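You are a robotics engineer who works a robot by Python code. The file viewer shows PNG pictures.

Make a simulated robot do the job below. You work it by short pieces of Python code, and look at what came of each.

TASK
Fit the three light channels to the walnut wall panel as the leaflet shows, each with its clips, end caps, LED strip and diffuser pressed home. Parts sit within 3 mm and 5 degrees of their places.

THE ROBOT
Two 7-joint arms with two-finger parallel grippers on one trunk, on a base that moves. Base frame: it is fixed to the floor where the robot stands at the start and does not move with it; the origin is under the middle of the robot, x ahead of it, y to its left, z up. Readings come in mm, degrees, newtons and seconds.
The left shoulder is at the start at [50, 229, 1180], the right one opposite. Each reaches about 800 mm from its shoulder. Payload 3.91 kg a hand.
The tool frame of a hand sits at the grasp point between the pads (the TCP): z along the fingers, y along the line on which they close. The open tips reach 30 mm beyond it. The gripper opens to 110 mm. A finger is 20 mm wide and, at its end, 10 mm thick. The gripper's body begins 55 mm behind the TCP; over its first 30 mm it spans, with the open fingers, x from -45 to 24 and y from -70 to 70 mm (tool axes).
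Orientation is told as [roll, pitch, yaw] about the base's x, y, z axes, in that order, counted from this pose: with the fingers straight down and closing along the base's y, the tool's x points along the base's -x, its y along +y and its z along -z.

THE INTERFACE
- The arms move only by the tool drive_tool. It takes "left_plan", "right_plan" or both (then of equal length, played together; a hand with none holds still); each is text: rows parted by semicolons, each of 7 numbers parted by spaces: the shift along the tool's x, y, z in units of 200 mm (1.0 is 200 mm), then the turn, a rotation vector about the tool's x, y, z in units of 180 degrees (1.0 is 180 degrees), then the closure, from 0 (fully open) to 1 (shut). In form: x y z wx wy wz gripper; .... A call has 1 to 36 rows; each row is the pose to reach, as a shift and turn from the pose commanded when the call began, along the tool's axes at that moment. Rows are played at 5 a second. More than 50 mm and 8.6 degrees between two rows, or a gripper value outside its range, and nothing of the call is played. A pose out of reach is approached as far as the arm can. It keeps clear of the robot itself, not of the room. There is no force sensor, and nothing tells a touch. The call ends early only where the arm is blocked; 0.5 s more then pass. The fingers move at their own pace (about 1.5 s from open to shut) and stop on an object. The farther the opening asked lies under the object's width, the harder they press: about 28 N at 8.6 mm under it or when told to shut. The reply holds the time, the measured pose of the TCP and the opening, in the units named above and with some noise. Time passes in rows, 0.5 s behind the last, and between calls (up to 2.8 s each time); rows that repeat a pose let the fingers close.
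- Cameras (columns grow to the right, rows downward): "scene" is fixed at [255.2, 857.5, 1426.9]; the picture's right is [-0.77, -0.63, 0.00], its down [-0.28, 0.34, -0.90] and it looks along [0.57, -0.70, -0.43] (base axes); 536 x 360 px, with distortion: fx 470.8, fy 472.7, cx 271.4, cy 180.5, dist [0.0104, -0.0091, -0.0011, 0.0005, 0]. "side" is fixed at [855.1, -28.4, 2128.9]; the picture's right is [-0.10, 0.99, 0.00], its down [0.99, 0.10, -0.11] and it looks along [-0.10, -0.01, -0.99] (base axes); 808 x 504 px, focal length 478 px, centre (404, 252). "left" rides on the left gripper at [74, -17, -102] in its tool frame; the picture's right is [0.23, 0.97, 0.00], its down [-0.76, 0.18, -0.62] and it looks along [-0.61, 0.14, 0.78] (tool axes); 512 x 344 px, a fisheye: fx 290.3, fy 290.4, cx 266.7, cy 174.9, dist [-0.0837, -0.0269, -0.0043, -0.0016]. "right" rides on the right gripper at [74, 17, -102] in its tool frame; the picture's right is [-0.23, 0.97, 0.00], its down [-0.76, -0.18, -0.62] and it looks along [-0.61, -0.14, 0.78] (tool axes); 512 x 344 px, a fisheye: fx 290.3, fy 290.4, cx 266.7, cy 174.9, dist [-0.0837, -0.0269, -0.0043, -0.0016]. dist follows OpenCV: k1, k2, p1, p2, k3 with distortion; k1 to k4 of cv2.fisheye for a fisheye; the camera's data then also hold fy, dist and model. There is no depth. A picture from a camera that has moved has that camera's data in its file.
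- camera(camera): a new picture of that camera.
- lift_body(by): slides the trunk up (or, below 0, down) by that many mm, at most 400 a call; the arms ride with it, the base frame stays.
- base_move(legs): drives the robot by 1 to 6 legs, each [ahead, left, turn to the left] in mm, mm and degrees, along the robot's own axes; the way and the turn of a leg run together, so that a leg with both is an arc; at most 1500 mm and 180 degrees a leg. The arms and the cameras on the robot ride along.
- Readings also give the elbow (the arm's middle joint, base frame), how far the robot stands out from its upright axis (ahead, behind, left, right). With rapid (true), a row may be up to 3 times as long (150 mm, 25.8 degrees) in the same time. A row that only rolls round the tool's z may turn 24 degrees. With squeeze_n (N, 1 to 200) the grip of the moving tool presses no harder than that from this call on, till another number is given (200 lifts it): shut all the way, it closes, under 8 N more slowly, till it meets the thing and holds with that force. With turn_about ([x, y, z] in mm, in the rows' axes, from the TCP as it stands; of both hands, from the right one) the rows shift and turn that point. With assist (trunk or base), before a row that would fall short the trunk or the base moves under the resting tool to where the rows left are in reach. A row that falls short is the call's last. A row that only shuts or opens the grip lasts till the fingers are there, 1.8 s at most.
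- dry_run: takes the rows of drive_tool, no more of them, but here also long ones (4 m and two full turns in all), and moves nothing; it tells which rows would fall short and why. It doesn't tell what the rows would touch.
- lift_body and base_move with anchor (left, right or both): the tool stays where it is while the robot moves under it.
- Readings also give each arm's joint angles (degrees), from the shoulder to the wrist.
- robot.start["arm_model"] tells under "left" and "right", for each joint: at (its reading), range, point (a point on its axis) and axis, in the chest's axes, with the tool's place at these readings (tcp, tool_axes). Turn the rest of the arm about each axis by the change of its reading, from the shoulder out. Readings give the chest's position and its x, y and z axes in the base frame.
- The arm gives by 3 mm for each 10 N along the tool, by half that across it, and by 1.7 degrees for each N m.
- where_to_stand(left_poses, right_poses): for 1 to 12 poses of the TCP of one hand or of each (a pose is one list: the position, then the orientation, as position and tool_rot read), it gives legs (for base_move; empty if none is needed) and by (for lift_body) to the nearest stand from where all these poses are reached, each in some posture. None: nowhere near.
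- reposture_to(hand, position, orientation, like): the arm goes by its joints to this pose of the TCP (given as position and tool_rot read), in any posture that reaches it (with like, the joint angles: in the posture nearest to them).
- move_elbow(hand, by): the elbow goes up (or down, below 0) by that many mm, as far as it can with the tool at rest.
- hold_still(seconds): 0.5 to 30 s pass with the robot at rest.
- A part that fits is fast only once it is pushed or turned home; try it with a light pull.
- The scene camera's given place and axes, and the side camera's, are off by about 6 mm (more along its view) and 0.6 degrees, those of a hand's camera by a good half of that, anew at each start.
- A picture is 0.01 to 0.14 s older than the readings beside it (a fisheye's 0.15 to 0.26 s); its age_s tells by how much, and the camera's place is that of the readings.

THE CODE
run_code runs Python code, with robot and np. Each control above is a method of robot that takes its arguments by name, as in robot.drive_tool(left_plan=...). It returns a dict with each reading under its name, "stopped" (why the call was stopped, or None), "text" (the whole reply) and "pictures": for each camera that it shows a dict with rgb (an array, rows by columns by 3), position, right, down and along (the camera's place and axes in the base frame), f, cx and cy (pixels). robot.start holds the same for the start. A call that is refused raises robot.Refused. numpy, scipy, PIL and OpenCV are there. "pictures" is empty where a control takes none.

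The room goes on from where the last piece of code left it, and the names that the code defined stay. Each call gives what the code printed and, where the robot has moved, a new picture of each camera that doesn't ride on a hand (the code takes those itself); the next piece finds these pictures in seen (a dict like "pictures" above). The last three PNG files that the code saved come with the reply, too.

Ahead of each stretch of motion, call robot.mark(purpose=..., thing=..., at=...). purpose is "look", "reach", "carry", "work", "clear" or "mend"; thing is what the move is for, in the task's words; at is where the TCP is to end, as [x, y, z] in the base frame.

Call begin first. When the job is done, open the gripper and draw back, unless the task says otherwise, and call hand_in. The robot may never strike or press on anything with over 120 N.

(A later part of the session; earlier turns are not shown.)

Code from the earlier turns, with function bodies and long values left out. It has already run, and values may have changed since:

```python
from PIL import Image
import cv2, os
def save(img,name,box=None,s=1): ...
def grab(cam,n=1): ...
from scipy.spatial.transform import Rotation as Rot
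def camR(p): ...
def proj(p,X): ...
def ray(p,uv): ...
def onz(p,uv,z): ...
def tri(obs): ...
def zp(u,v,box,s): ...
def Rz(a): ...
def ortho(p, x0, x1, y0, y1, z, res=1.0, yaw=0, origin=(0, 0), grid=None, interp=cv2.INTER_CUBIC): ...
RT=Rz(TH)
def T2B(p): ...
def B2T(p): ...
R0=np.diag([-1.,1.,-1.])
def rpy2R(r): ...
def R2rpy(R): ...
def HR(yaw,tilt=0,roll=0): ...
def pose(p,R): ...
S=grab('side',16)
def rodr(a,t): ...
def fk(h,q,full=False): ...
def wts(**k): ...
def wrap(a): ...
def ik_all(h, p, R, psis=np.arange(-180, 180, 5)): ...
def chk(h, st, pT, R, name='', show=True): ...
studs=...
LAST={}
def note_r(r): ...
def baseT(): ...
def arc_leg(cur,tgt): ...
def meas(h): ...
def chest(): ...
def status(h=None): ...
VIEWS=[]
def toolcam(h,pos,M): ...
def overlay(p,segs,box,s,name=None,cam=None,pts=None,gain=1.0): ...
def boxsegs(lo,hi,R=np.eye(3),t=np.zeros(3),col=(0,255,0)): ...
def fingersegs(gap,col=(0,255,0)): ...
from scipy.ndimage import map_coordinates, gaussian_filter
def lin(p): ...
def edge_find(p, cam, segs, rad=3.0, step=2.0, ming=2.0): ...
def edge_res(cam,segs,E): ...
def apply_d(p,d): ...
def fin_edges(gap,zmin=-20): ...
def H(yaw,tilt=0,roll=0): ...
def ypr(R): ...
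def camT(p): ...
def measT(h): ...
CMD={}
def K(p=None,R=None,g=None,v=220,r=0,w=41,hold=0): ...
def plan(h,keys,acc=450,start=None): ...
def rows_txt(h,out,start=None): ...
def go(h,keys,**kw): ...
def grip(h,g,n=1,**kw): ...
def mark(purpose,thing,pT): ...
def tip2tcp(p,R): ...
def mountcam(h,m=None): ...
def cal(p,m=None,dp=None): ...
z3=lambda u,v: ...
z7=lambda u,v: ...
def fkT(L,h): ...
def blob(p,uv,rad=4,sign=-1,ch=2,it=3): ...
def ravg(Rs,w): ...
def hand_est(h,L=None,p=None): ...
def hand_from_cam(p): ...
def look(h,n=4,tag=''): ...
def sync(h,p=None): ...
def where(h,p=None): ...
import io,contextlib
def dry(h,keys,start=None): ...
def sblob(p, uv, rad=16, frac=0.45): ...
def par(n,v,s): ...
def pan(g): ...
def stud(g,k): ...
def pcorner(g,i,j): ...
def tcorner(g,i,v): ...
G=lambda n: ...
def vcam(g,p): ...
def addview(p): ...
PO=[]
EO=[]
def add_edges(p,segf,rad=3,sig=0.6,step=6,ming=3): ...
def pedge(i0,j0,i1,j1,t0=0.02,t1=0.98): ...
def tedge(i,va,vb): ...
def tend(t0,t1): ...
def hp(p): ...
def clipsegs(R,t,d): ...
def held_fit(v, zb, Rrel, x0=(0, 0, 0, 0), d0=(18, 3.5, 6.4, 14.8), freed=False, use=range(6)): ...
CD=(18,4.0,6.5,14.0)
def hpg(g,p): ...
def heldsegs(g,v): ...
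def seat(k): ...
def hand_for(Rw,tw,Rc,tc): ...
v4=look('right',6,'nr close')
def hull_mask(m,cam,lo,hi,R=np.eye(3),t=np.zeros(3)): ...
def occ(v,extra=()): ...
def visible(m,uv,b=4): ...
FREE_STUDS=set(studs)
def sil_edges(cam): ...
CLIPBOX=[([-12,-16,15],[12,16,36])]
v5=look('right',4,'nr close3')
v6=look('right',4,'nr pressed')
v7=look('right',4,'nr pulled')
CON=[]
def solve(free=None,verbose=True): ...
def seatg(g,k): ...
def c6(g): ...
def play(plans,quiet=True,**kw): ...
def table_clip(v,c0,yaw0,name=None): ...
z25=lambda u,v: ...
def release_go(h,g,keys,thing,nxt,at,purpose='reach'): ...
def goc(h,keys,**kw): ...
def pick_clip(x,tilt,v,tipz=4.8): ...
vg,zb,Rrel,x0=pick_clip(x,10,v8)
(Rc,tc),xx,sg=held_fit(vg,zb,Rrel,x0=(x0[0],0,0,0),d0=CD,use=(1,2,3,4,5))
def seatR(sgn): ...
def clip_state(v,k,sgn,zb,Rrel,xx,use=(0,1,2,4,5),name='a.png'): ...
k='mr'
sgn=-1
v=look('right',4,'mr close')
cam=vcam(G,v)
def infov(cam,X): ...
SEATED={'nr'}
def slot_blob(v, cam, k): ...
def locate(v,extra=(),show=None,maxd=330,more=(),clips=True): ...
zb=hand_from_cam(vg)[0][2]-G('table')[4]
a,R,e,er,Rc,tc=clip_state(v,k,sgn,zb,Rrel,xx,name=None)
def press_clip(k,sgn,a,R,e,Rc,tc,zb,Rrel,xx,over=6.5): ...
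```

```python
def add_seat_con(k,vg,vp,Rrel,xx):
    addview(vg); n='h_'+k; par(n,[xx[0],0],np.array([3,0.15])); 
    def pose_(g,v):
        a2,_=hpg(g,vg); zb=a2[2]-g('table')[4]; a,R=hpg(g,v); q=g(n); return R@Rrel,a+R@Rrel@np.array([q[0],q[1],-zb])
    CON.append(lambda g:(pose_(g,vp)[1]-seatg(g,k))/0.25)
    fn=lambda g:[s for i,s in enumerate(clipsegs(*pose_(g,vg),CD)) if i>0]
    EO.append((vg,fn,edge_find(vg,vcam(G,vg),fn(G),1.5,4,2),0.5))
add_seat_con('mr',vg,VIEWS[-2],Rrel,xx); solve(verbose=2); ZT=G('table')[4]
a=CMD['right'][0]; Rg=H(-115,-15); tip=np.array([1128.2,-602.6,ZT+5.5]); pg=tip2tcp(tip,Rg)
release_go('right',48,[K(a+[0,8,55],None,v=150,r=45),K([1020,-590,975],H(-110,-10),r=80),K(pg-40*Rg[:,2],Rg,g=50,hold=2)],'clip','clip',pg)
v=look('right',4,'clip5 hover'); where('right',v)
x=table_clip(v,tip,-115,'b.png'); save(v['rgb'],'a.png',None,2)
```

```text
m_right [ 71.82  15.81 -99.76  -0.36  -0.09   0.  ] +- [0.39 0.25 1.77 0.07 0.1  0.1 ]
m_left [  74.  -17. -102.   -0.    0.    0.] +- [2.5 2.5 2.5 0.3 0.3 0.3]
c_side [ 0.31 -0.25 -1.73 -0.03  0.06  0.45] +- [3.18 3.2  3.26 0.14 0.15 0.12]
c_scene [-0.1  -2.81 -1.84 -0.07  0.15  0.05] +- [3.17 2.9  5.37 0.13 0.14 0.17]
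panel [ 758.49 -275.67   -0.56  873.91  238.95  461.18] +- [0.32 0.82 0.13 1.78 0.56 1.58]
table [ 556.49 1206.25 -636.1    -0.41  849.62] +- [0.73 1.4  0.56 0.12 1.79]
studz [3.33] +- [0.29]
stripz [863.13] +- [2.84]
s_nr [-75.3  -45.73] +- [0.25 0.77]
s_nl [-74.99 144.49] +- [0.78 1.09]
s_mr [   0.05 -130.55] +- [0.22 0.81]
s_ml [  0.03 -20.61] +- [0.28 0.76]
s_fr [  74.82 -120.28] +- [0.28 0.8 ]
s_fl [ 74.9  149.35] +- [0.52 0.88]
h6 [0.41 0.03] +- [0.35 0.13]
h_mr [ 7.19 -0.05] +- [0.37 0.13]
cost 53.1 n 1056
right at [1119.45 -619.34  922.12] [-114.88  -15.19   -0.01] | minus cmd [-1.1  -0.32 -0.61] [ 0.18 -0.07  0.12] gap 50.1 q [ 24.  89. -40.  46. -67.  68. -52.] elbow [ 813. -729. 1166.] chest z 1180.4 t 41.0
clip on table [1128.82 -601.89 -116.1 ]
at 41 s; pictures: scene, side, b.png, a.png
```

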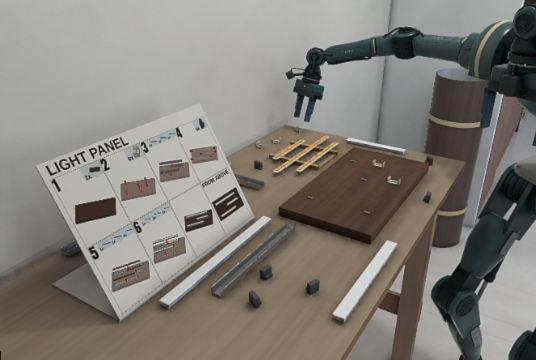

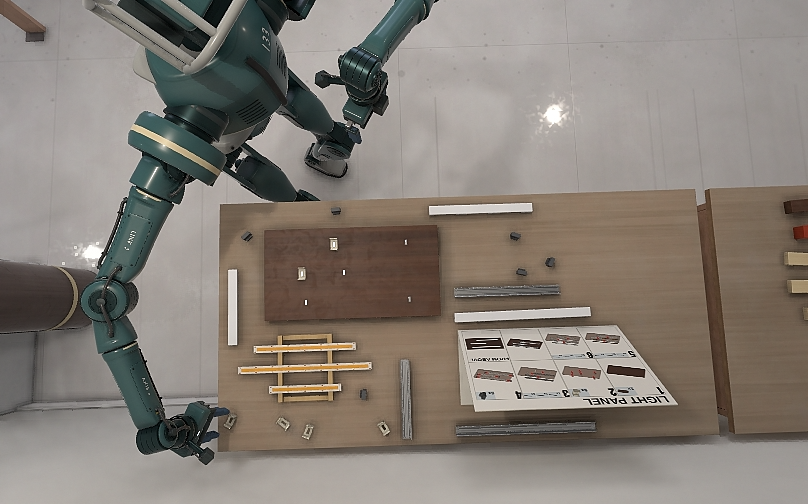

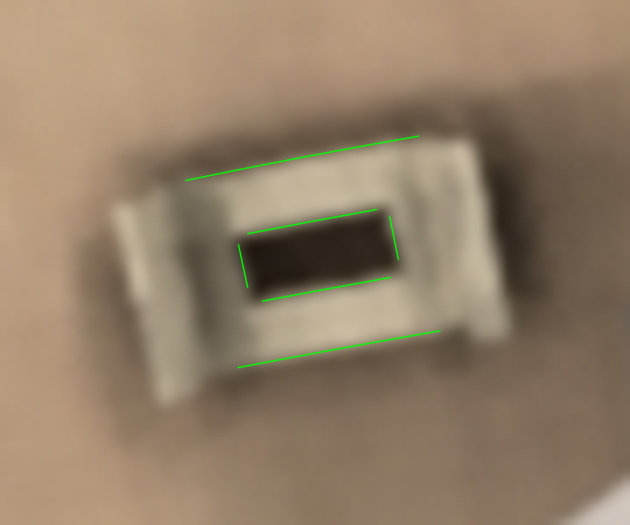

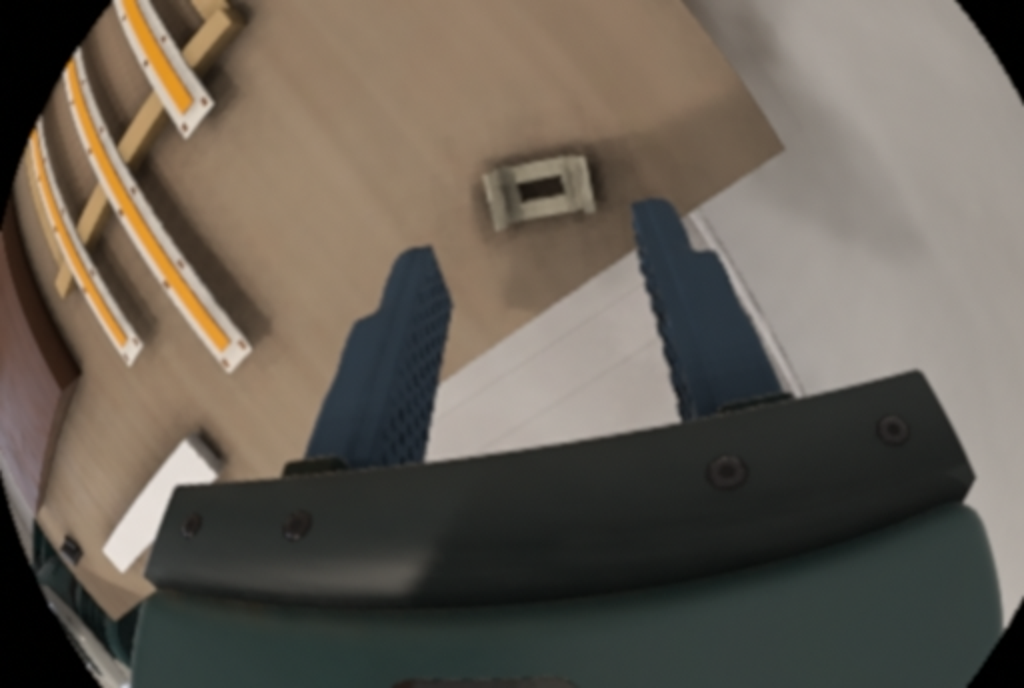

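```python
vwall=v
def carry_clip(k,sgn,x,tilt,v,tipz,via):
    global vg,zb,Rrel,xx
    vg,zb,Rrel,x0=pick_clip(x,tilt,v,tipz); zb+=0.5
    (Rc,tc),xx,sg=held_fit(vg,zb,Rrel,x0=(x0[0],0,0,0),d0=CD,use=(1,2,3,4,5)); print('expected x',x0)
    if not(28<LAST['right_finger_gap']<32 and abs(xx[0]-x0[0])<2.5): raise RuntimeError('grip looks wrong')
    pt,Rt=hand_for(seatR(sgn),seat(k),Rc,tc); a,R=sync('right',vg)
    mark('carry','clip',pt)
    goc('right',[K(a+via,None,v=150,r=50),K(pt+[15,-5,70],Rt,r=55),K(pt+[0,0,7.5],None,v=110,hold=2)])
    v=look('right',4,k+' close'); where('right',v); FREE_STUDS.discard(k)
    save(v['rgb'],'b.png',None,1.6)
    return clip_state(v,k,sgn,zb,Rrel,xx)
k='ml'; sgn=-1
a,R,e,er,Rc,tc=carry_clip(k,sgn,x,-15,v,5.5,[-12,0,70])
```

```text
right at [1125.17 -609.29  883.93] [-116.16  -14.9    -0.14] | minus cmd [-0.23 -0.42 -0.16] [-0.03  0.17 -0.03] gap 30.0 q [ 28.  81. -39.  39. -75.  68. -52.] elbow [ 819. -710. 1134.] chest z 1180.4 t 42.6
held [-7.12 -0.45 -0.1  -0.06 18.    4.    6.5  14.  ] [-0.07, 0.01, 0.18, 0.06, -0.06]
expected x [ -8.25   0.01 -34.32]
right at [ 759.61 -301.76  915.35] [-90.46 -15.08  -0.07] | minus cmd [ 0.9   1.67 -0.87] [ 0.12 -0.07 -0.03] gap 30.0 q [  29.   59.  -32.  118. -117.   88.   12.] elbow [ 805. -642. 1039.] chest z 1180.4 t 46.3
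dp12 [ 0.52 -0.01 -0.35  0.01  0.    0.01] +- [0.21 0.6  0.2  0.06 0.06 0.06]
  pts [] edges [(15, -0.01, 0.1), (22, 0.15, 0.1), (13, -0.22, 0.26)]
held [-7.1  -0.23  0.13 -0.3  18.01  4.    6.51 14.  ] [0.04, -0.23, 0.28, -0.01, 0.01]
clip minus seat [1.68 1.72 6.29] [-0.12 -0.07  0.21]
at 46 s; pictures: scene, side, b.png, a.png
```

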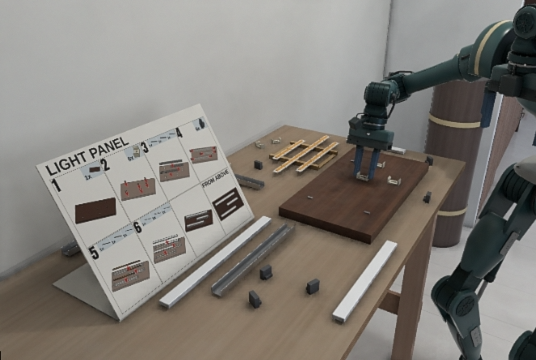

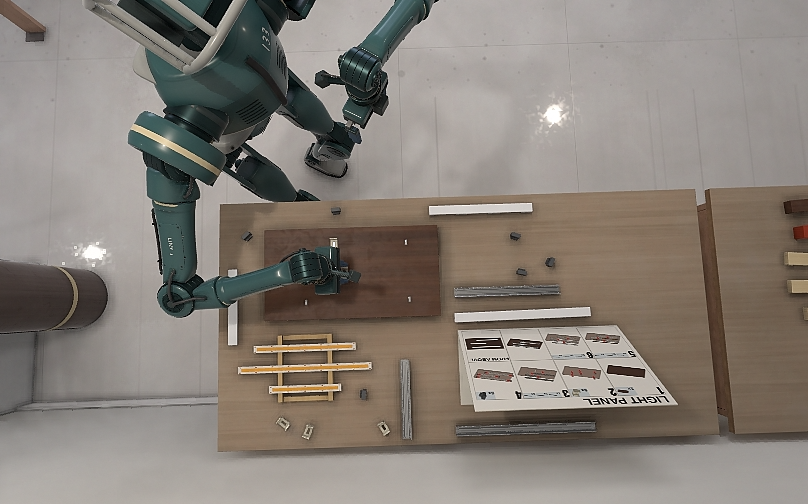

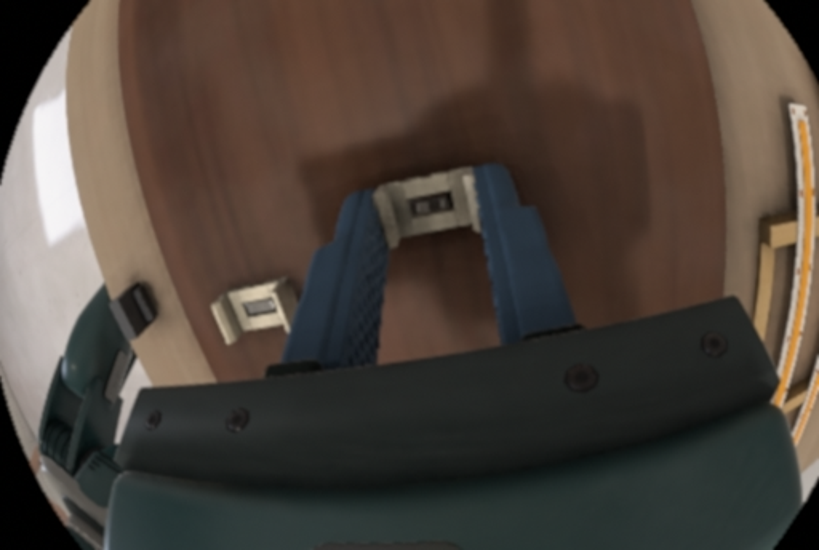

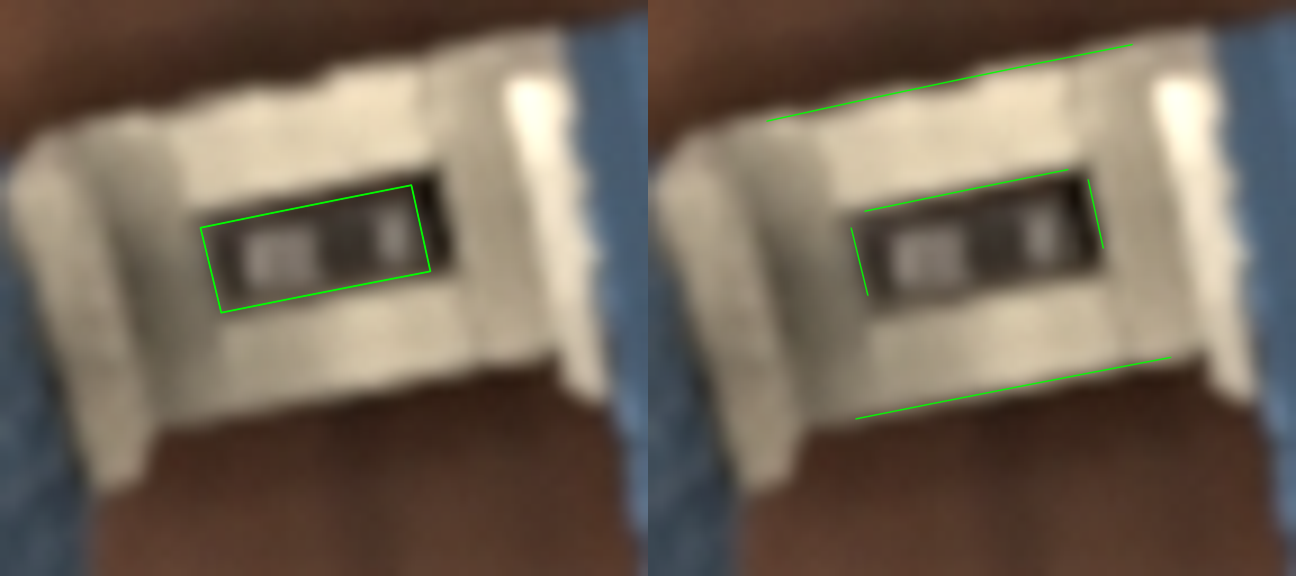

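```python
vv=VIEWS[-1]; uv,ar=slot_blob(vv,vcam(G,vv),'nr'); print(ar,proj(vcam(G,vv),seat('nr')+[0,0,4])-uv)
if 70<ar<115:
    PO.append((vv,lambda g:seatg(g,'nr')+[0,0,4],uv,0.4)); solve(free=[vv['dpn']]); a,R=hp(vv); e=a+R@tc-seat(k); print(e)
print(press_clip(k,sgn,a,R,e,Rc,tc,zb,Rrel,xx))
```

```text
117.28 [[ 1.24 -1.23]]
right at [ 758.27 -303.07  909.83] [-90.47 -15.3    0.02] | minus cmd [-0.18  0.42  7.62] [ 0.22 -0.09 -0.03] gap 30.0 q [  28.   60.  -32.  118. -118.   86.   12.] elbow [ 802. -645. 1047.] chest z 1181.2 t 47.6
dp13 [-0.22 -0.   -1.29  0.    0.02  0.  ] +- [0.21 0.6  0.2  0.06 0.06 0.06]
  pts [] edges [(15, -0.19, 0.11), (21, 0.21, 0.11), (12, -0.31, 0.25)]
pressed: clip minus seat [-0.35  0.55 -0.14]
dp14 [-0.02 -0.   -0.69  0.01  0.01  0.  ] +- [0.21 0.6  0.19 0.06 0.06 0.06]
  pts [] edges [(15, -0.1, 0.15), (22, 0.14, 0.08), (12, -0.24, 0.25)]
pull: rise [ 0.27  0.15 -0.05]
True
at 49 s; pictures: scene, side, a.png
```

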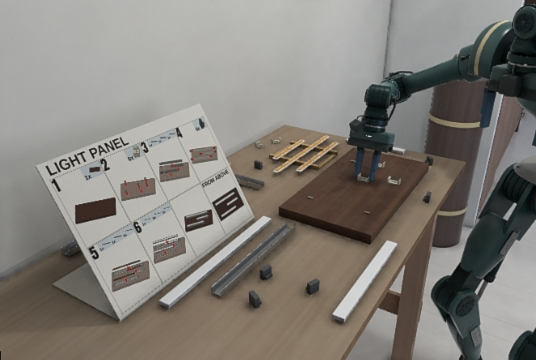

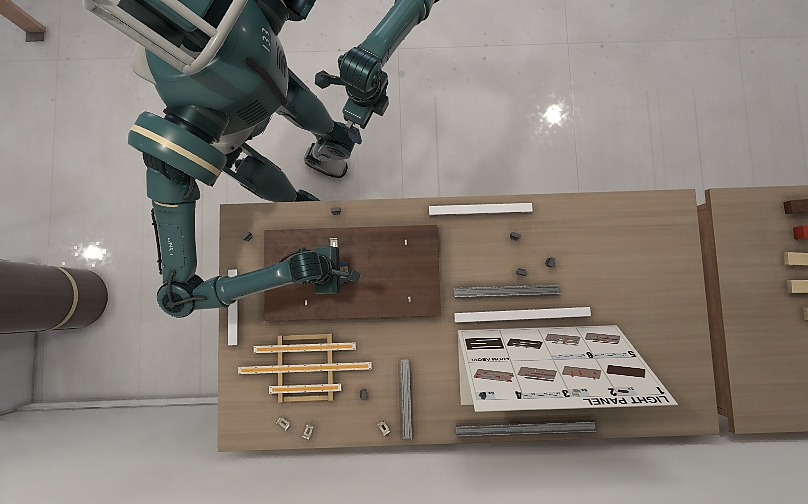

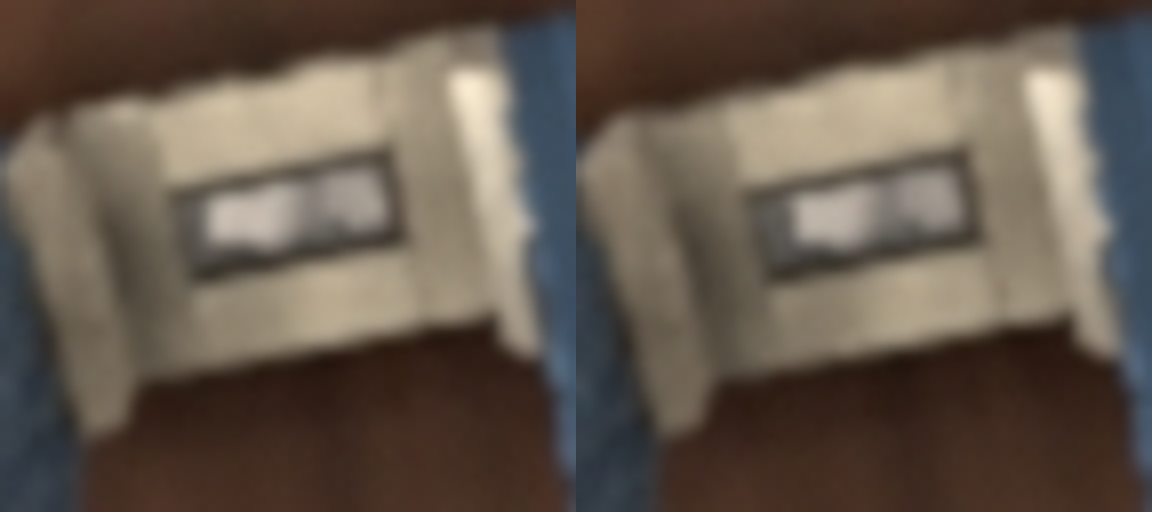

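```python
a=CMD['right'][0]; Rg=H(-40,25); tip=np.array([1140.3,-465.2,ZT+6.5]); pg=tip2tcp(tip,Rg)
release_go('right',48,[K(a+[0,-8,60],None,v=150,r=45),K([1040,-405,965],H(-50,20),r=70),K(pg-40*Rg[:,2],Rg,g=50,hold=2)],'clip','clip',pg)
v=look('right',4,'clip3 hover'); where('right',v)
x=table_clip(v,tip,-40,'b.png'); save(v['rgb'],'a.png',None,2)
```

```text
right at [1116.99 -445.53  923.23] [-40.08  25.04  -0.09] | minus cmd [-0.65  0.66  3.67] [-0.09  0.02 -0.12] gap 49.9 q [  60.   60.  -51.   50. -134.   88.  -94.] elbow [ 832. -593. 1108.] chest z 1178.6 t 53.1
clip on table [1139.98 -465.38  -39.25]
at 53 s; pictures: scene, side, b.png, a.png
```

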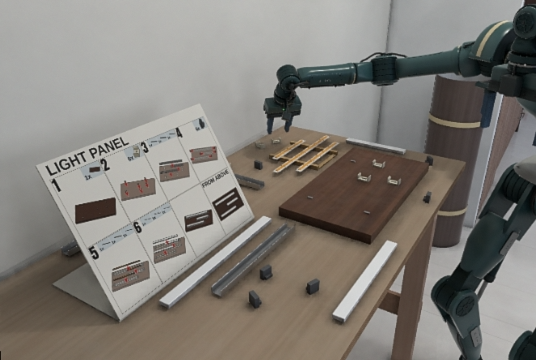

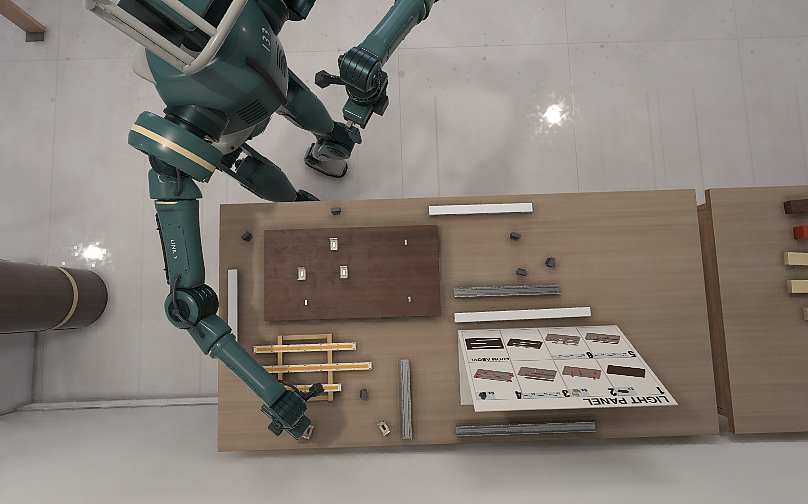

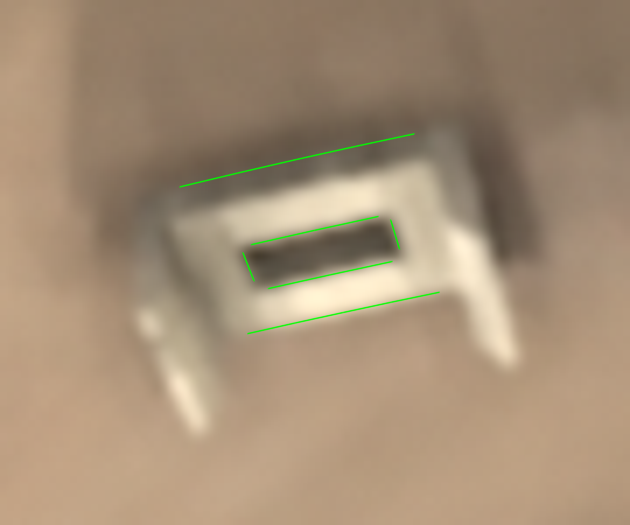

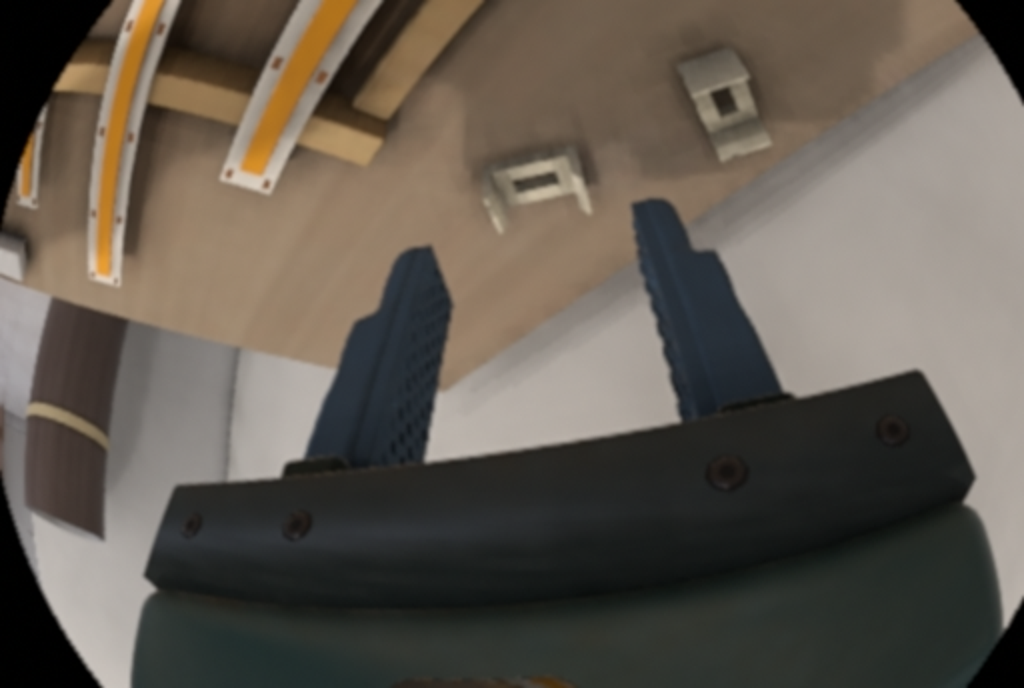

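```python
c=cal(v); z2=lambda u,v:np.array([u,v])/2-0.5
for uv in ((236,360),(231,420),(228,470)):
    d=ray(c,z2(*uv))[0]; print('corner at v=-1750',c['position']+d*(-1750-c['position'][1])/d[1])
cs=cal(S); print('side: corner',onz(cs,zp(162,311,(0,340),5),0),'baseboard',onz(cs,zp(1080,283,(0,340),5),0),onz(cs,zp(1080,321,(0,340),5),0))
k='fr'; sgn=-1
a,R,e,er,Rc,tc=carry_clip(k,sgn,x,25,v,6.5,[-15,10,70])
```

```text
corner at v=-1750 [ 1214.37 -1750.     339.49]
corner at v=-1750 [ 1219.29 -1750.     504.7 ]
corner at v=-1750 [ 1220.55 -1750.     634.88]
side: corner [[ 1208.13 -1771.92     0.  ]] baseboard [[1216.15 -975.49    0.  ]] [[1248.32 -975.44    0.  ]]
right at [1130.23 -458.04  881.62] [-39.11  25.16  -0.18] | minus cmd [ 0.06 -0.68 -1.69] [-0.23 -0.02  0.06] gap 29.8 q [  57.   58.  -52.   41. -134.   80.  -97.] elbow [ 829. -585. 1091.] chest z 1180.6 t 54.9
held [14.11 -0.22 -1.36 -0.6  18.    4.    6.5  14.  ] [-0.1, 0.08, 0.04, -0.14, 0.08]
expected x [ 12.2    0.46 -32.  ]
right at [ 831.3  -384.39  911.3 ] [-89.24  24.67  -0.01] | minus cmd [-0.85 -1.49 -2.75] [-0.1  -0.14  0.02] gap 29.8 q [ 68.  64. -78.  98. -99. 108.   4.] elbow [ 838. -605. 1127.] chest z 1179.7 t 57.8
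dp15 [ 0.89 -0.13  0.89 -0.02  0.01  0.02] +- [0.16 0.5  0.22 0.06 0.06 0.06]
  pts [] edges [(16, 0.1, 0.67), (28, -0.05, 0.14), (11, -0.07, 0.69), (4, 0.12, 0.05)]
held [13.66 -0.35 -0.19 -1.26 18.01  4.25  6.49 14.  ] [0.2, -0.05, -0.4, -0.2, 0.15]
clip minus seat [-0.03 -1.24  5.67] [-0.79 -0.14  1.22]
at 58 s; pictures: scene, side, b.png, a.png
```

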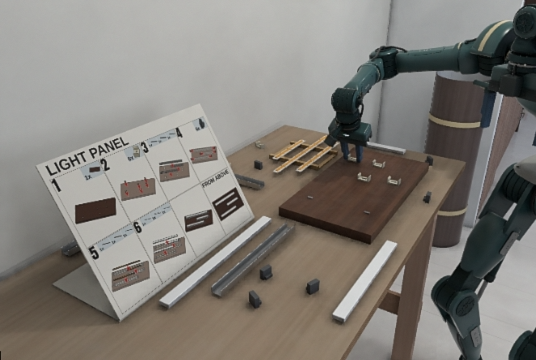

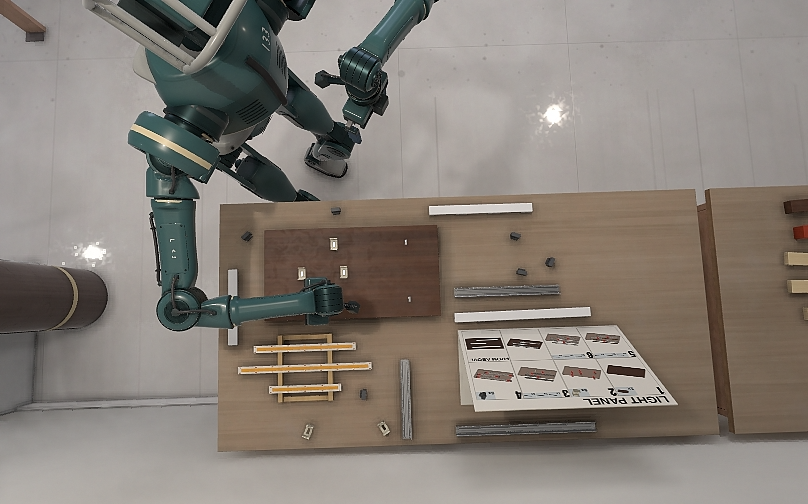

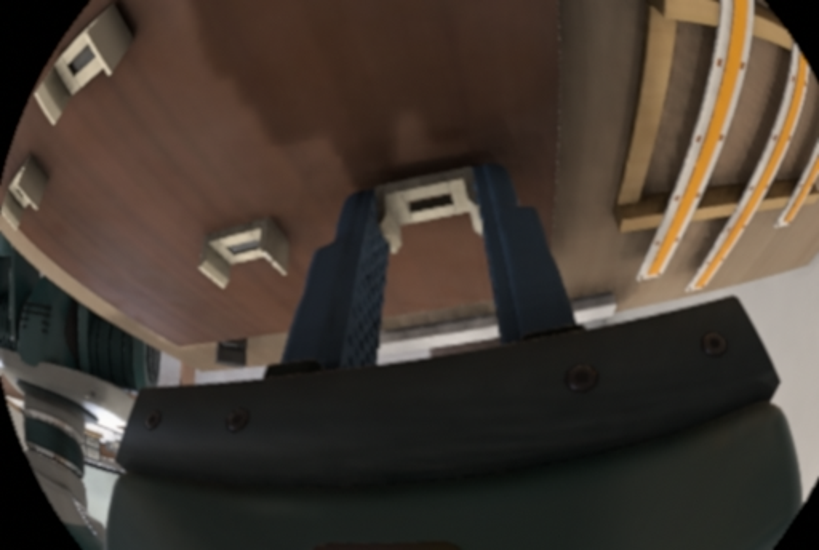

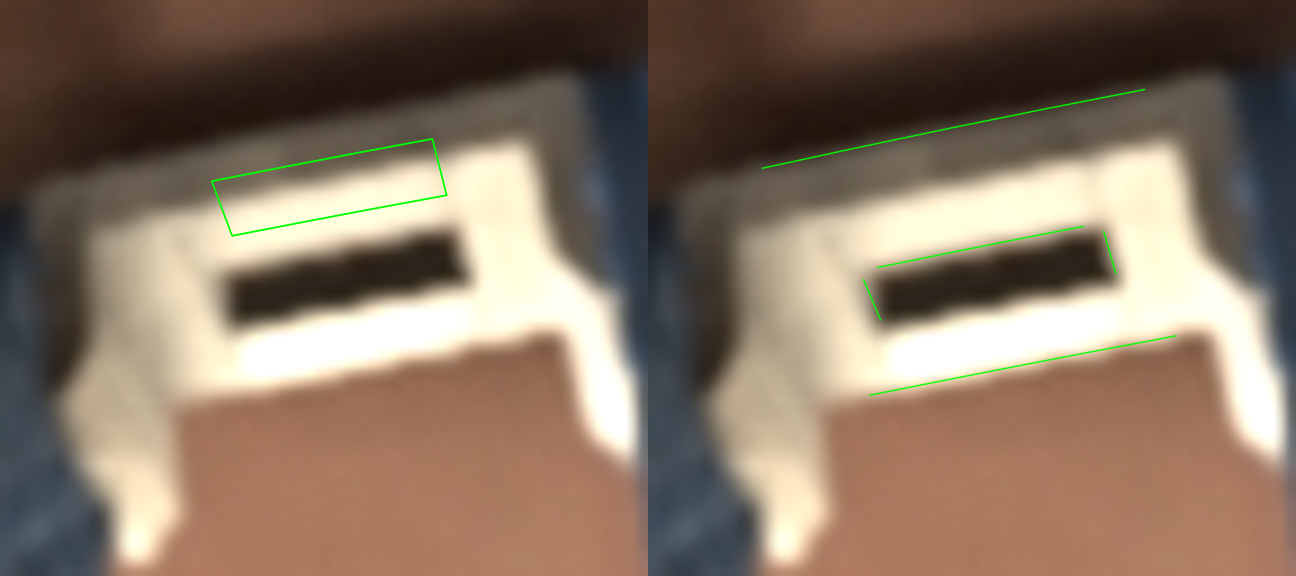

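```python
def clip_edges(k,cam):
    # long top edges of a seated clip's base, away from the arm nearest to the camera
    d=cam['position']-seat(k); sh=-np.sign(d[0])*min(4,abs(d[0]/d[2])*4)
    def fn(g):
        Rp,tp=pan(g); s=seatg(g,k); far=-np.sign(d[1])
        return [(s+Rp@np.array([sh-5,9*far,4]),s+Rp@np.array([sh+5,9*far,4]))]
    return fn
vv=VIEWS[-1]; cam=vcam(G,vv)
for kk in ('mr','ml'):
    fn=clip_edges(kk,cam); E=edge_find(vv,cam,fn(G),2.5,3,4); print(kk,edge_res(cam,fn(G),E)); EO.append((vv,fn,E,0.6))
solve(free=[vv['dpn']]); a,R=hp(vv); e=a+R@tc-seat(k); print(e)
overlay(vv,sum([clipsegs(seatR(-1),seat(kk),CD) for kk in ('mr','ml')],[]),(10,0,200,190),5,'b.png',cam=vcam(G,vv))
```

```text
mr [-1.66 -1.6  -1.74 -1.65]
ml [-1.23 -1.17 -1.09 -1.24 -1.18]
dp15 [ 0.94  0.7   0.69 -0.03  0.04  0.01] +- [0.16 0.2  0.2  0.06 0.05 0.06]
cost 13.8 n 75
[ 0.01 -0.42  5.47]
at 58 s; pictures: b.png
```

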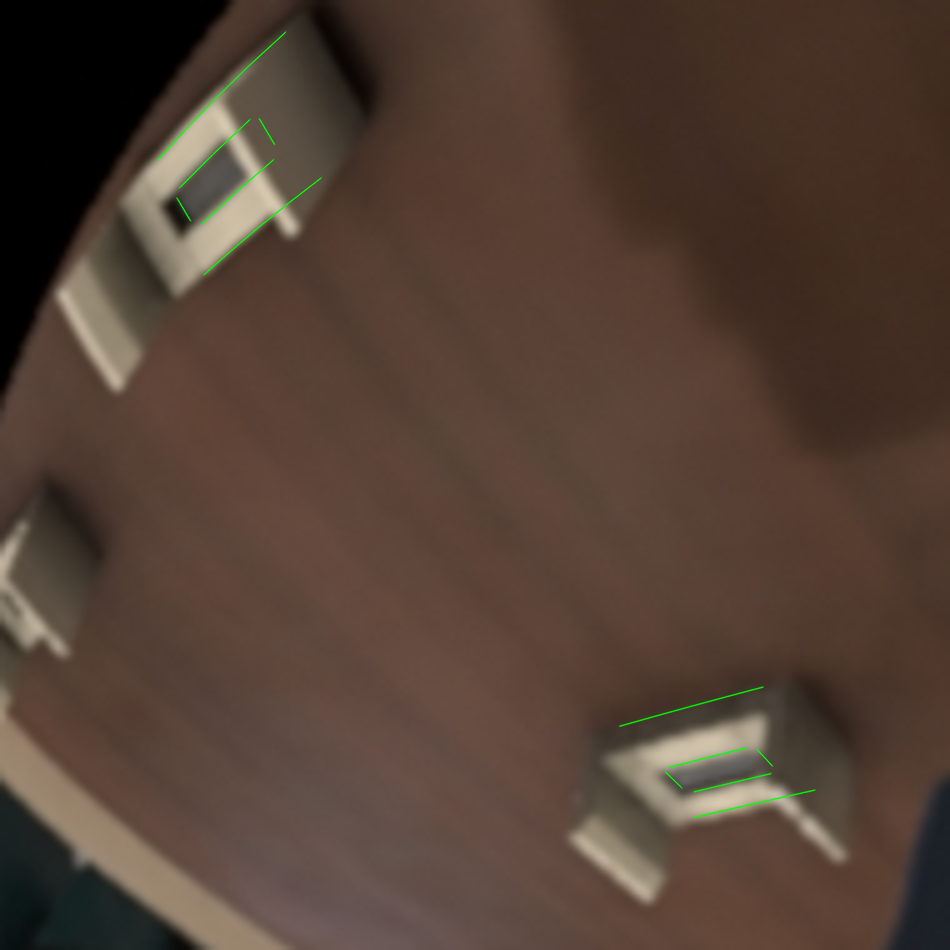

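```python
def press_clip(k,sgn,a,R,e,Rc,tc,zb,Rrel,xx,over=6.5,dyaw=0):
    h='right'; CMD[h]=(a.copy(),R.copy()); R1=Rz(np.radians(dyaw))@R; tgt=a+R@tc-e-R1@tc
    mark('work','clip',tgt)
    go(h,[K(tgt+[0,0,min(5,e[2]-0.5)],R1,v=18,r=1),K(tgt+[0,0,-over],None,v=16,hold=1)])
    vp=look(h,3,k+' pressed'); where(h,vp); ap,Rp_=locate(vp,CLIPBOX); ep=ap+Rp_@tc-seat(k); print('pressed: clip minus seat',ep)
    c=proj(vcam(G,vp),ap+Rp_@tc)[0].astype(int); box=(c[0]-36,c[1]-24,c[0]+36,c[1]+40); i1=overlay(vp,[],box,8,gain=1.3)
    if ep[2]>1.8:
        Image.fromarray(i1).save('a.png'); print('NOT SEATED'); return False
    go(h,[K(np.r_[ap[:2],ap[2]+2.3],None,v=25,hold=2)])
    vq=look(h,3,k+' pulled'); aq,Rq=locate(vq,CLIPBOX); print('pull: rise',aq-ap); where(h,vq)
    Image.fromarray(np.hstack([i1,overlay(vq,[],box,8,gain=1.3)])).save('a.png')
    ok=(aq-ap)[2]<0.9
    if ok: SEATED.add(k)
    return ok
print(press_clip(k,sgn,a,R,np.array([0,-0.5,5.5]),Rc,tc,zb,Rrel,xx,dyaw=-1.0))
```

```text
right at [ 832.31 -385.03  906.51] [-90.21  25.08   0.06] | minus cmd [-0.17 -1.84  6.52] [-0.37 -0.09  0.05] gap 29.8 q [ 67.  63. -79.  96. -99. 107.   4.] elbow [ 837. -603. 1123.] chest z 1180.3 t 58.9
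dp16 [ 0.33  0.1   0.23  0.    0.   -0.  ] +- [0.14 0.54 0.22 0.06 0.06 0.06]
  pts [] edges [(23, 0.04, 0.25), (29, -0.05, 0.2), (6, 0.13, 0.37), (4, 0.07, 0.05)]
pressed: clip minus seat [ 0.24 -1.87  0.31]
dp17 [-0.14  0.22  0.14  0.    0.02  0.  ] +- [0.18 0.52 0.23 0.06 0.06 0.06]
  pts [] edges [(11, 0.02, 0.53), (27, -0.09, 0.1), (9, 0.21, 0.71), (3, 0.19, 0.02)]
pull: rise [-0.13  0.34  4.32]
right at [ 832.65 -384.82  910.93] [-90.16  24.61  -0.06] | minus cmd [0.01 0.11 1.88] [0.09 0.01 0.05] gap 29.8 q [ 68.  64. -78.  97. -99. 107.   5.] elbow [ 833. -603. 1127.] chest z 1180.4 t 60.1
False
at 60 s; pictures: scene, side, a.png
```

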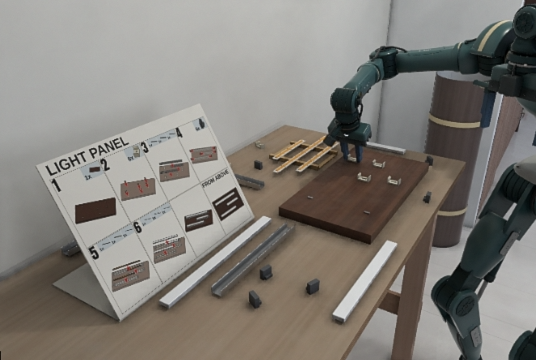

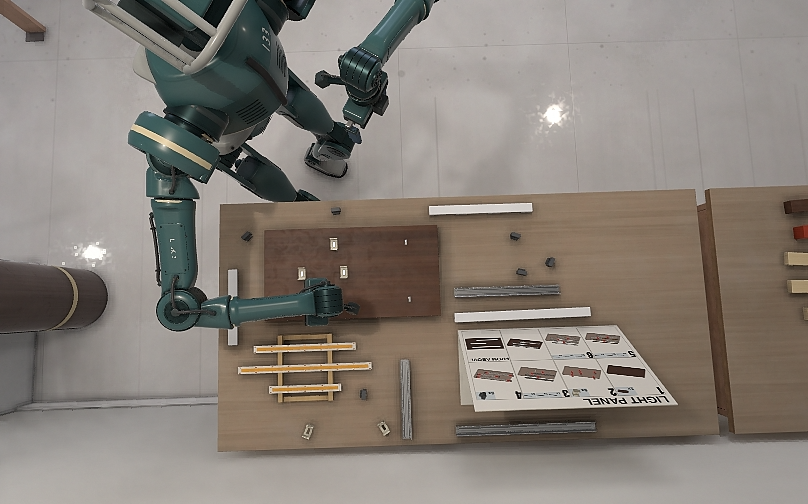

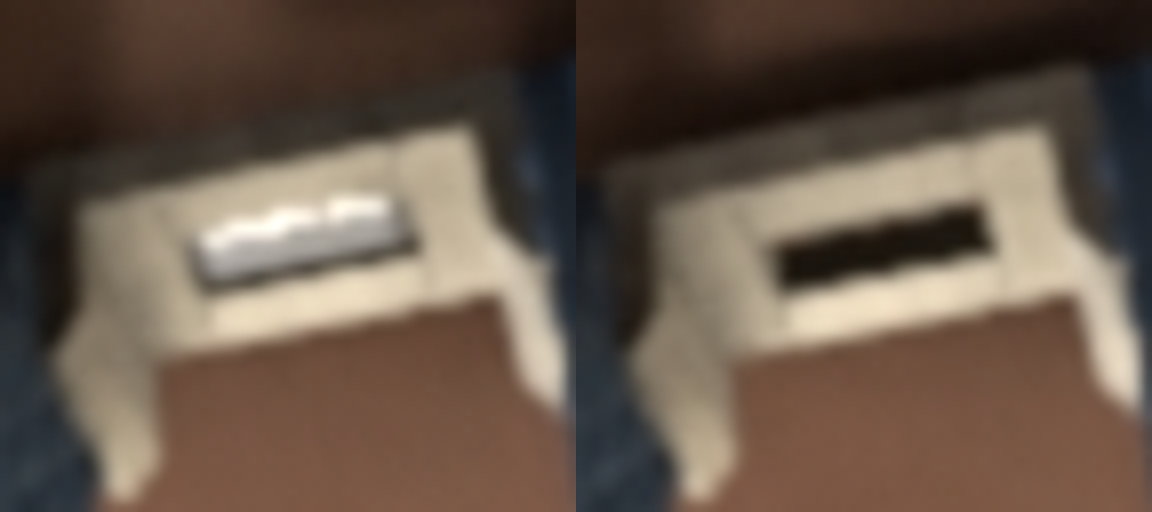

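```python
h='right'; vq=VIEWS[-1]; vp=VIEWS[-2]; aq,Rq=hp(vq); ap,Rp_=hp(vp); CMD[h]=(aq.copy(),Rq.copy())
mark('mend','clip',ap)
go(h,[K(ap+[0,0.5,-2.0],None,v=18)])
grip(h,38)
Rn=seatR(-1)@Rot.from_euler('y',-15,degrees=True).as_matrix()@R0; pn=tip2tcp(seat('fr')+[0,0,7.0],Rn); print(pn,ypr(Rn))
a,R=where(h); CMD[h]=(a,R)
go(h,[K(a+[0,0,3],None,v=30,r=2),K(pn,Rn,v=40)])
grip(h,0); a,R=where(h)
mark('work','clip',a)
CMD[h]=(a,R); go(h,[K(a+[0,0,-9],None,v=18,hold=1)])
vp=look(h,3,'fr pressed2'); where(h,vp); ap,Rp_=locate(vp,CLIPBOX)
go(h,[K(np.r_[ap[:2],ap[2]+2.0],None,v=25,hold=2)])
vq=look(h,3,'fr pulled2'); aq,Rq=locate(vq,CLIPBOX); print('pull: rise',aq-ap); where(h,vq)
Image.fromarray(np.hstack([overlay(x_,[],(228,95,312,165),7,gain=1.3) for x_ in (vp,vq)])).save('a.png')
```

```text
[ 832.22 -388.9   909.89] [-90.56  15.     0.  ]
right at [ 831.25 -383.94  906.71] [-90.05  24.52  -0.18] | minus cmd [-1.39  0.49  1.96] [0.09 0.1  0.05] gap 37.7 q [ 67.  63. -78.  97. -99. 107.   4.] elbow [ 838. -603. 1123.] chest z 1181.1 t 61.4
right at [ 832.58 -389.59  907.23] [-90.59  15.11  -0.  ] | minus cmd [ 0.36 -0.69 -2.66] [-0.11  0.   -0.04] gap 30.2 q [ 65.  70. -76. 104. -99.  98.   5.] elbow [ 834. -637. 1130.] chest z 1180.1 t 62.8
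right at [ 832.93 -389.64  907.95] [-90.67  15.25   0.14] | minus cmd [ 0.35 -0.04  9.72] [-0.14 -0.14 -0.03] gap 30.2 q [ 65.  70. -76. 103. -99.  98.   4.] elbow [ 835. -637. 1132.] chest z 1181.7 t 63.7
dp18 [-0.43  0.   -0.13 -0.    0.    0.01] +- [0.23 0.6  0.28 0.06 0.06 0.06]
  pts [] edges [(5, -0.15, 0.79), (20, 0.0, 0.08)]
dp19 [-0.03  0.    0.11 -0.    0.    0.01] +- [0.2  0.6  0.27 0.06 0.06 0.06]
  pts [] edges [(7, -0.0, 0.76), (20, -0.02, 0.08)]
pull: rise [ 0.23  0.74 -0.11]
right at [ 832.76 -388.89  907.6 ] [-90.53  15.01  -0.11] | minus cmd [ 0.27  0.74 -2.22] [0.1  0.11 0.04] gap 30.2 q [ 65.  70. -76. 104. -99.  98.   5.] elbow [ 837. -637. 1132.] chest z 1181.0 t 64.8
at 65 s; pictures: scene, side, a.png
```

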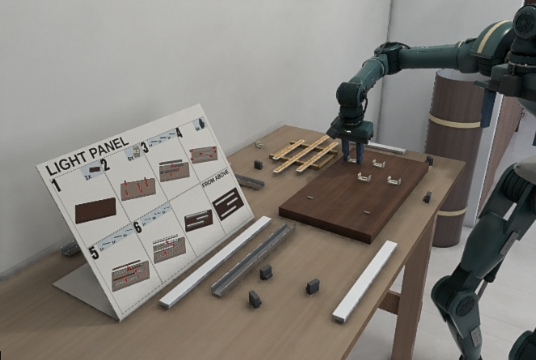

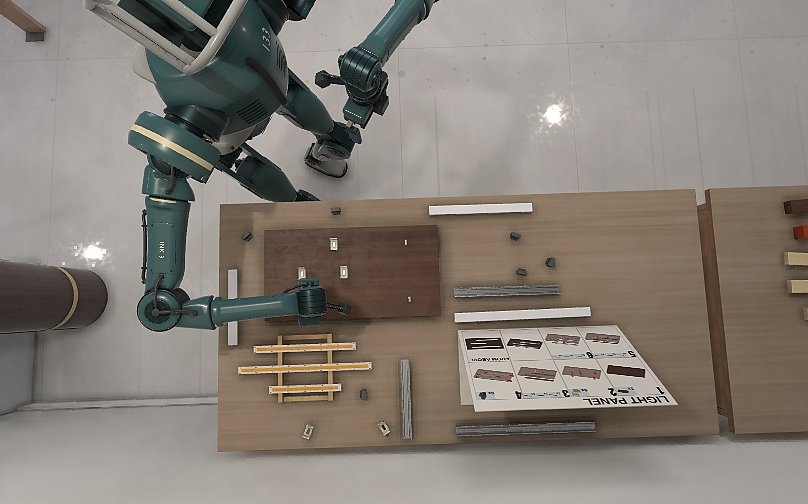

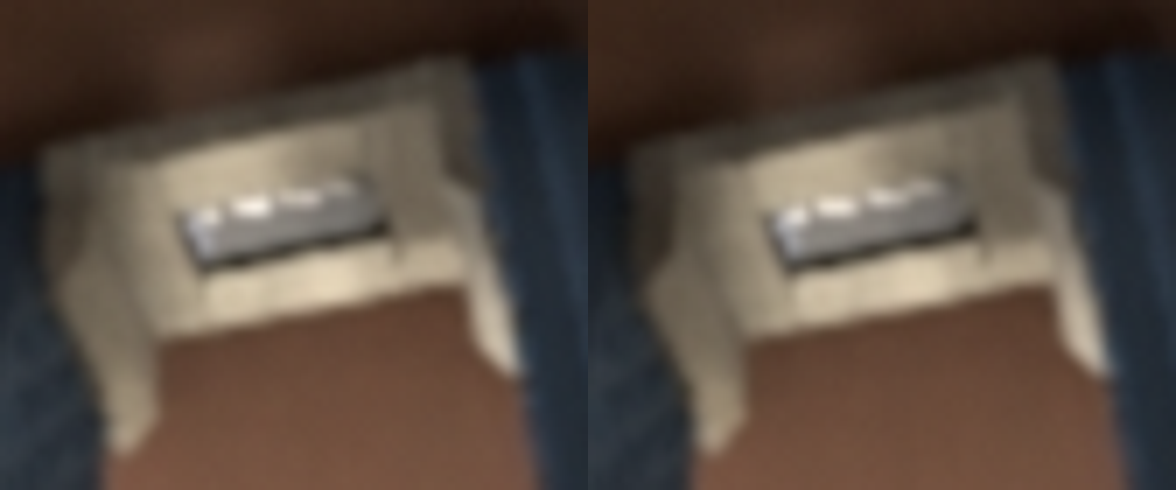

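```python
SEATED.add('fr')
def wts(**k):
    r=robot.where_to_stand(**k)
    if r.get('legs') is None: return None
    b=baseT(); p=b[:2].copy(); a=b[2]
    for l in r['legs']:
        p=p+(Rz(np.radians(a))@np.array([l[0],l[1],0]))[:2]; a+=l[2]
    return r['legs'],r['by'],p,round(a,1)
def poseT(p,R): return pose(p,RT@R)
for u in (1100,1130,1160,1180):
    for vv in (-250,-150,-50):
        print(u,vv,wts(right_poses=[poseT([u,vv,930],H(-90))]))
st=(362,-285,66,1180)
for nm,tip,R in (('c2',[1161.8,-402.5,857],H(-111,-20)),('c1',[1159,-206,857],H(-60,15)),('fl',[835,-127,881],H(-90,-20)),('nl',[685,-130,881],H(-90,15)),('short',[1087,-147,855],H(0,0))):
    chk('right',st,tip2tcp(tip,R),RT@R,nm)
```

```text
1100 -250 ([[300.0, 75.0, 0.0], [0.0, 0.0, 15.0]], -200.0, array([ 386.4 , -234.31]), np.float64(76.4))
1100 -150 ([[300.0, 75.0, 0.0], [0.0, 0.0, 15.0]], -200.0, array([ 386.4 , -234.31]), np.float64(76.4))
1100 -50 ([[450.0, 150.0, 0.0], [0.0, 0.0, 15.0]], -200.0, array([392.35, -66.71]), np.float64(76.4))
1130 -250 ([[300.0, 75.0, 0.0], [0.0, 0.0, 15.0]], -200.0, array([ 386.4 , -234.31]), np.float64(76.4))
1130 -150 ([[300.0, 75.0, 0.0], [0.0, 0.0, 15.0]], -200.0, array([ 386.4 , -234.31]), np.float64(76.4))
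1130 -50 ([[450.0, 150.0, 0.0], [0.0, 0.0, 15.0]], -200.0, array([392.35, -66.71]), np.float64(76.4))
1160 -250 ([[300.0, 75.0, 0.0], [0.0, 0.0, 15.0]], -200.0, array([ 386.4 , -234.31]), np.float64(76.4))
1160 -150 ([[300.0, 75.0, 0.0], [0.0, 0.0, 15.0]], -200.0, array([ 386.4 , -234.31]), np.float64(76.4))
1160 -50 ([[450.0, 150.0, 0.0], [0.0, 0.0, 15.0]], -200.0, array([392.35, -66.71]), np.float64(76.4))
1180 -250 ([[300.0, 75.0, 0.0], [0.0, 0.0, 15.0]], -200.0, array([ 386.4 , -234.31]), np.float64(76.4))
1180 -150 ([[450.0, 150.0, 0.0], [0.0, 0.0, 15.0]], -200.0, array([392.35, -66.71]), np.float64(76.4))
1180 -50 ([[450.0, 150.0, 0.0], [0.0, 0.0, 15.0]], -200.0, array([392.35, -66.71]), np.float64(76.4))
c2 d=573 psi -180 175 83 q@ 90 [-53.  72.  50.  48. -77.  70. -63.] elbowT [ 842. -507. 1121.]
c1 d=578 psi -145 130 47 q@ 90 [  61.   68.  -67.   46. -109.   83.  -76.] elbowT [ 897. -338. 1124.]
fl d=291 psi -150 165 36 q@ 90 [ -57.   75.   41.  131. -110.   63.    7.] elbowT [ 849. -500. 1131.]
nl d=289 psi 75 130 12 q@ 90 [ 75.  60. -92. 131. -95.  93.  48.] elbowT [ 895. -285. 1134.]
short d=539 psi -105 175 33 q@ 90 [  53.   74.  -60.   64.  -96.   81. -127.] elbowT [ 895. -372. 1126.]
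at 65 s; pictures: scene, side
```

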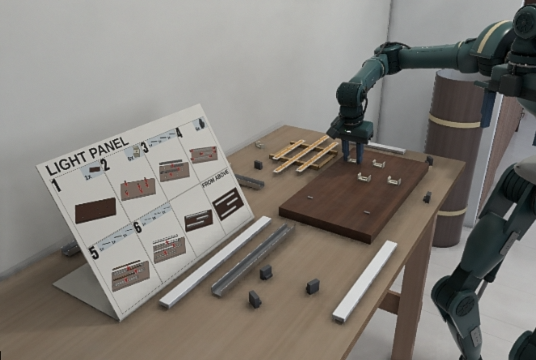

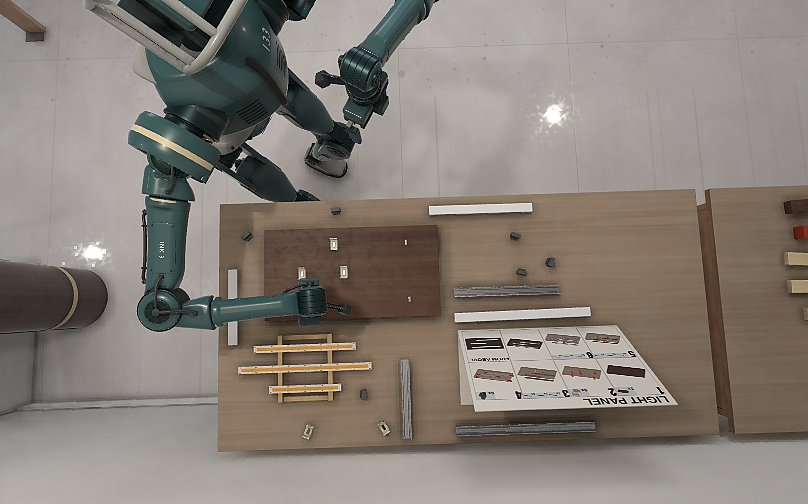

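```python
def base_to(tgt,anchor=None,legs=None):
    cur=baseT(); legs=legs or [arc_leg(cur,tgt)]
    kw={'anchor':anchor} if anchor else {}
    r=note_r(robot.base_move(legs=legs,**kw))
    print('legs',legs,'-> baseT',baseT().round(1),'t',LAST['time_s'],r['stopped'])
    for h in ('left','right'): sync(h)
    return r
h='right'; a=CMD[h][0]; Rg=H(-111,-20); tip=np.array([1161.8,-402.5,ZT+7.5]); pg=tip2tcp(tip,Rg)
release_go(h,48,[K(a+[0,12,60],None,v=150,r=45),K([1030,-415,975],H(-105,-15),g=50)],'clip','clip',pg)
where(h)
base_to([362,-285,64],anchor='right'); where(h)
```

```text
right at [1032.63 -416.42  975.61] [-105.2   -15.36   -0.  ] | minus cmd [ 2.63 -1.42  0.61] [ 0.35 -0.09 -0.2 ] gap 50.1 q [ 65.  82. -65.  76. -88.  75. -22.] elbow [ 827. -692. 1163.] chest z 1181.1 t 67.8
legs [[245.4, 66.6, 2.6]] -> baseT [ 346.3 -369.2   62.7] t 74.7 stopped in leg 1: the robot was blocked (the scanner: something stands in the base's way); the commanded pose is now the measured one
right at [1032.01 -415.83  975.51] [-104.9   -15.22    0.21] | minus cmd [0. 0. 0.] [0. 0. 0.] gap 50.1 q [ 65. 113. -80.  93. -72.  63. -36.] elbow [ 787. -644. 1226.] chest z 1181.2 t 74.7
at 75 s; pictures: scene, side
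```

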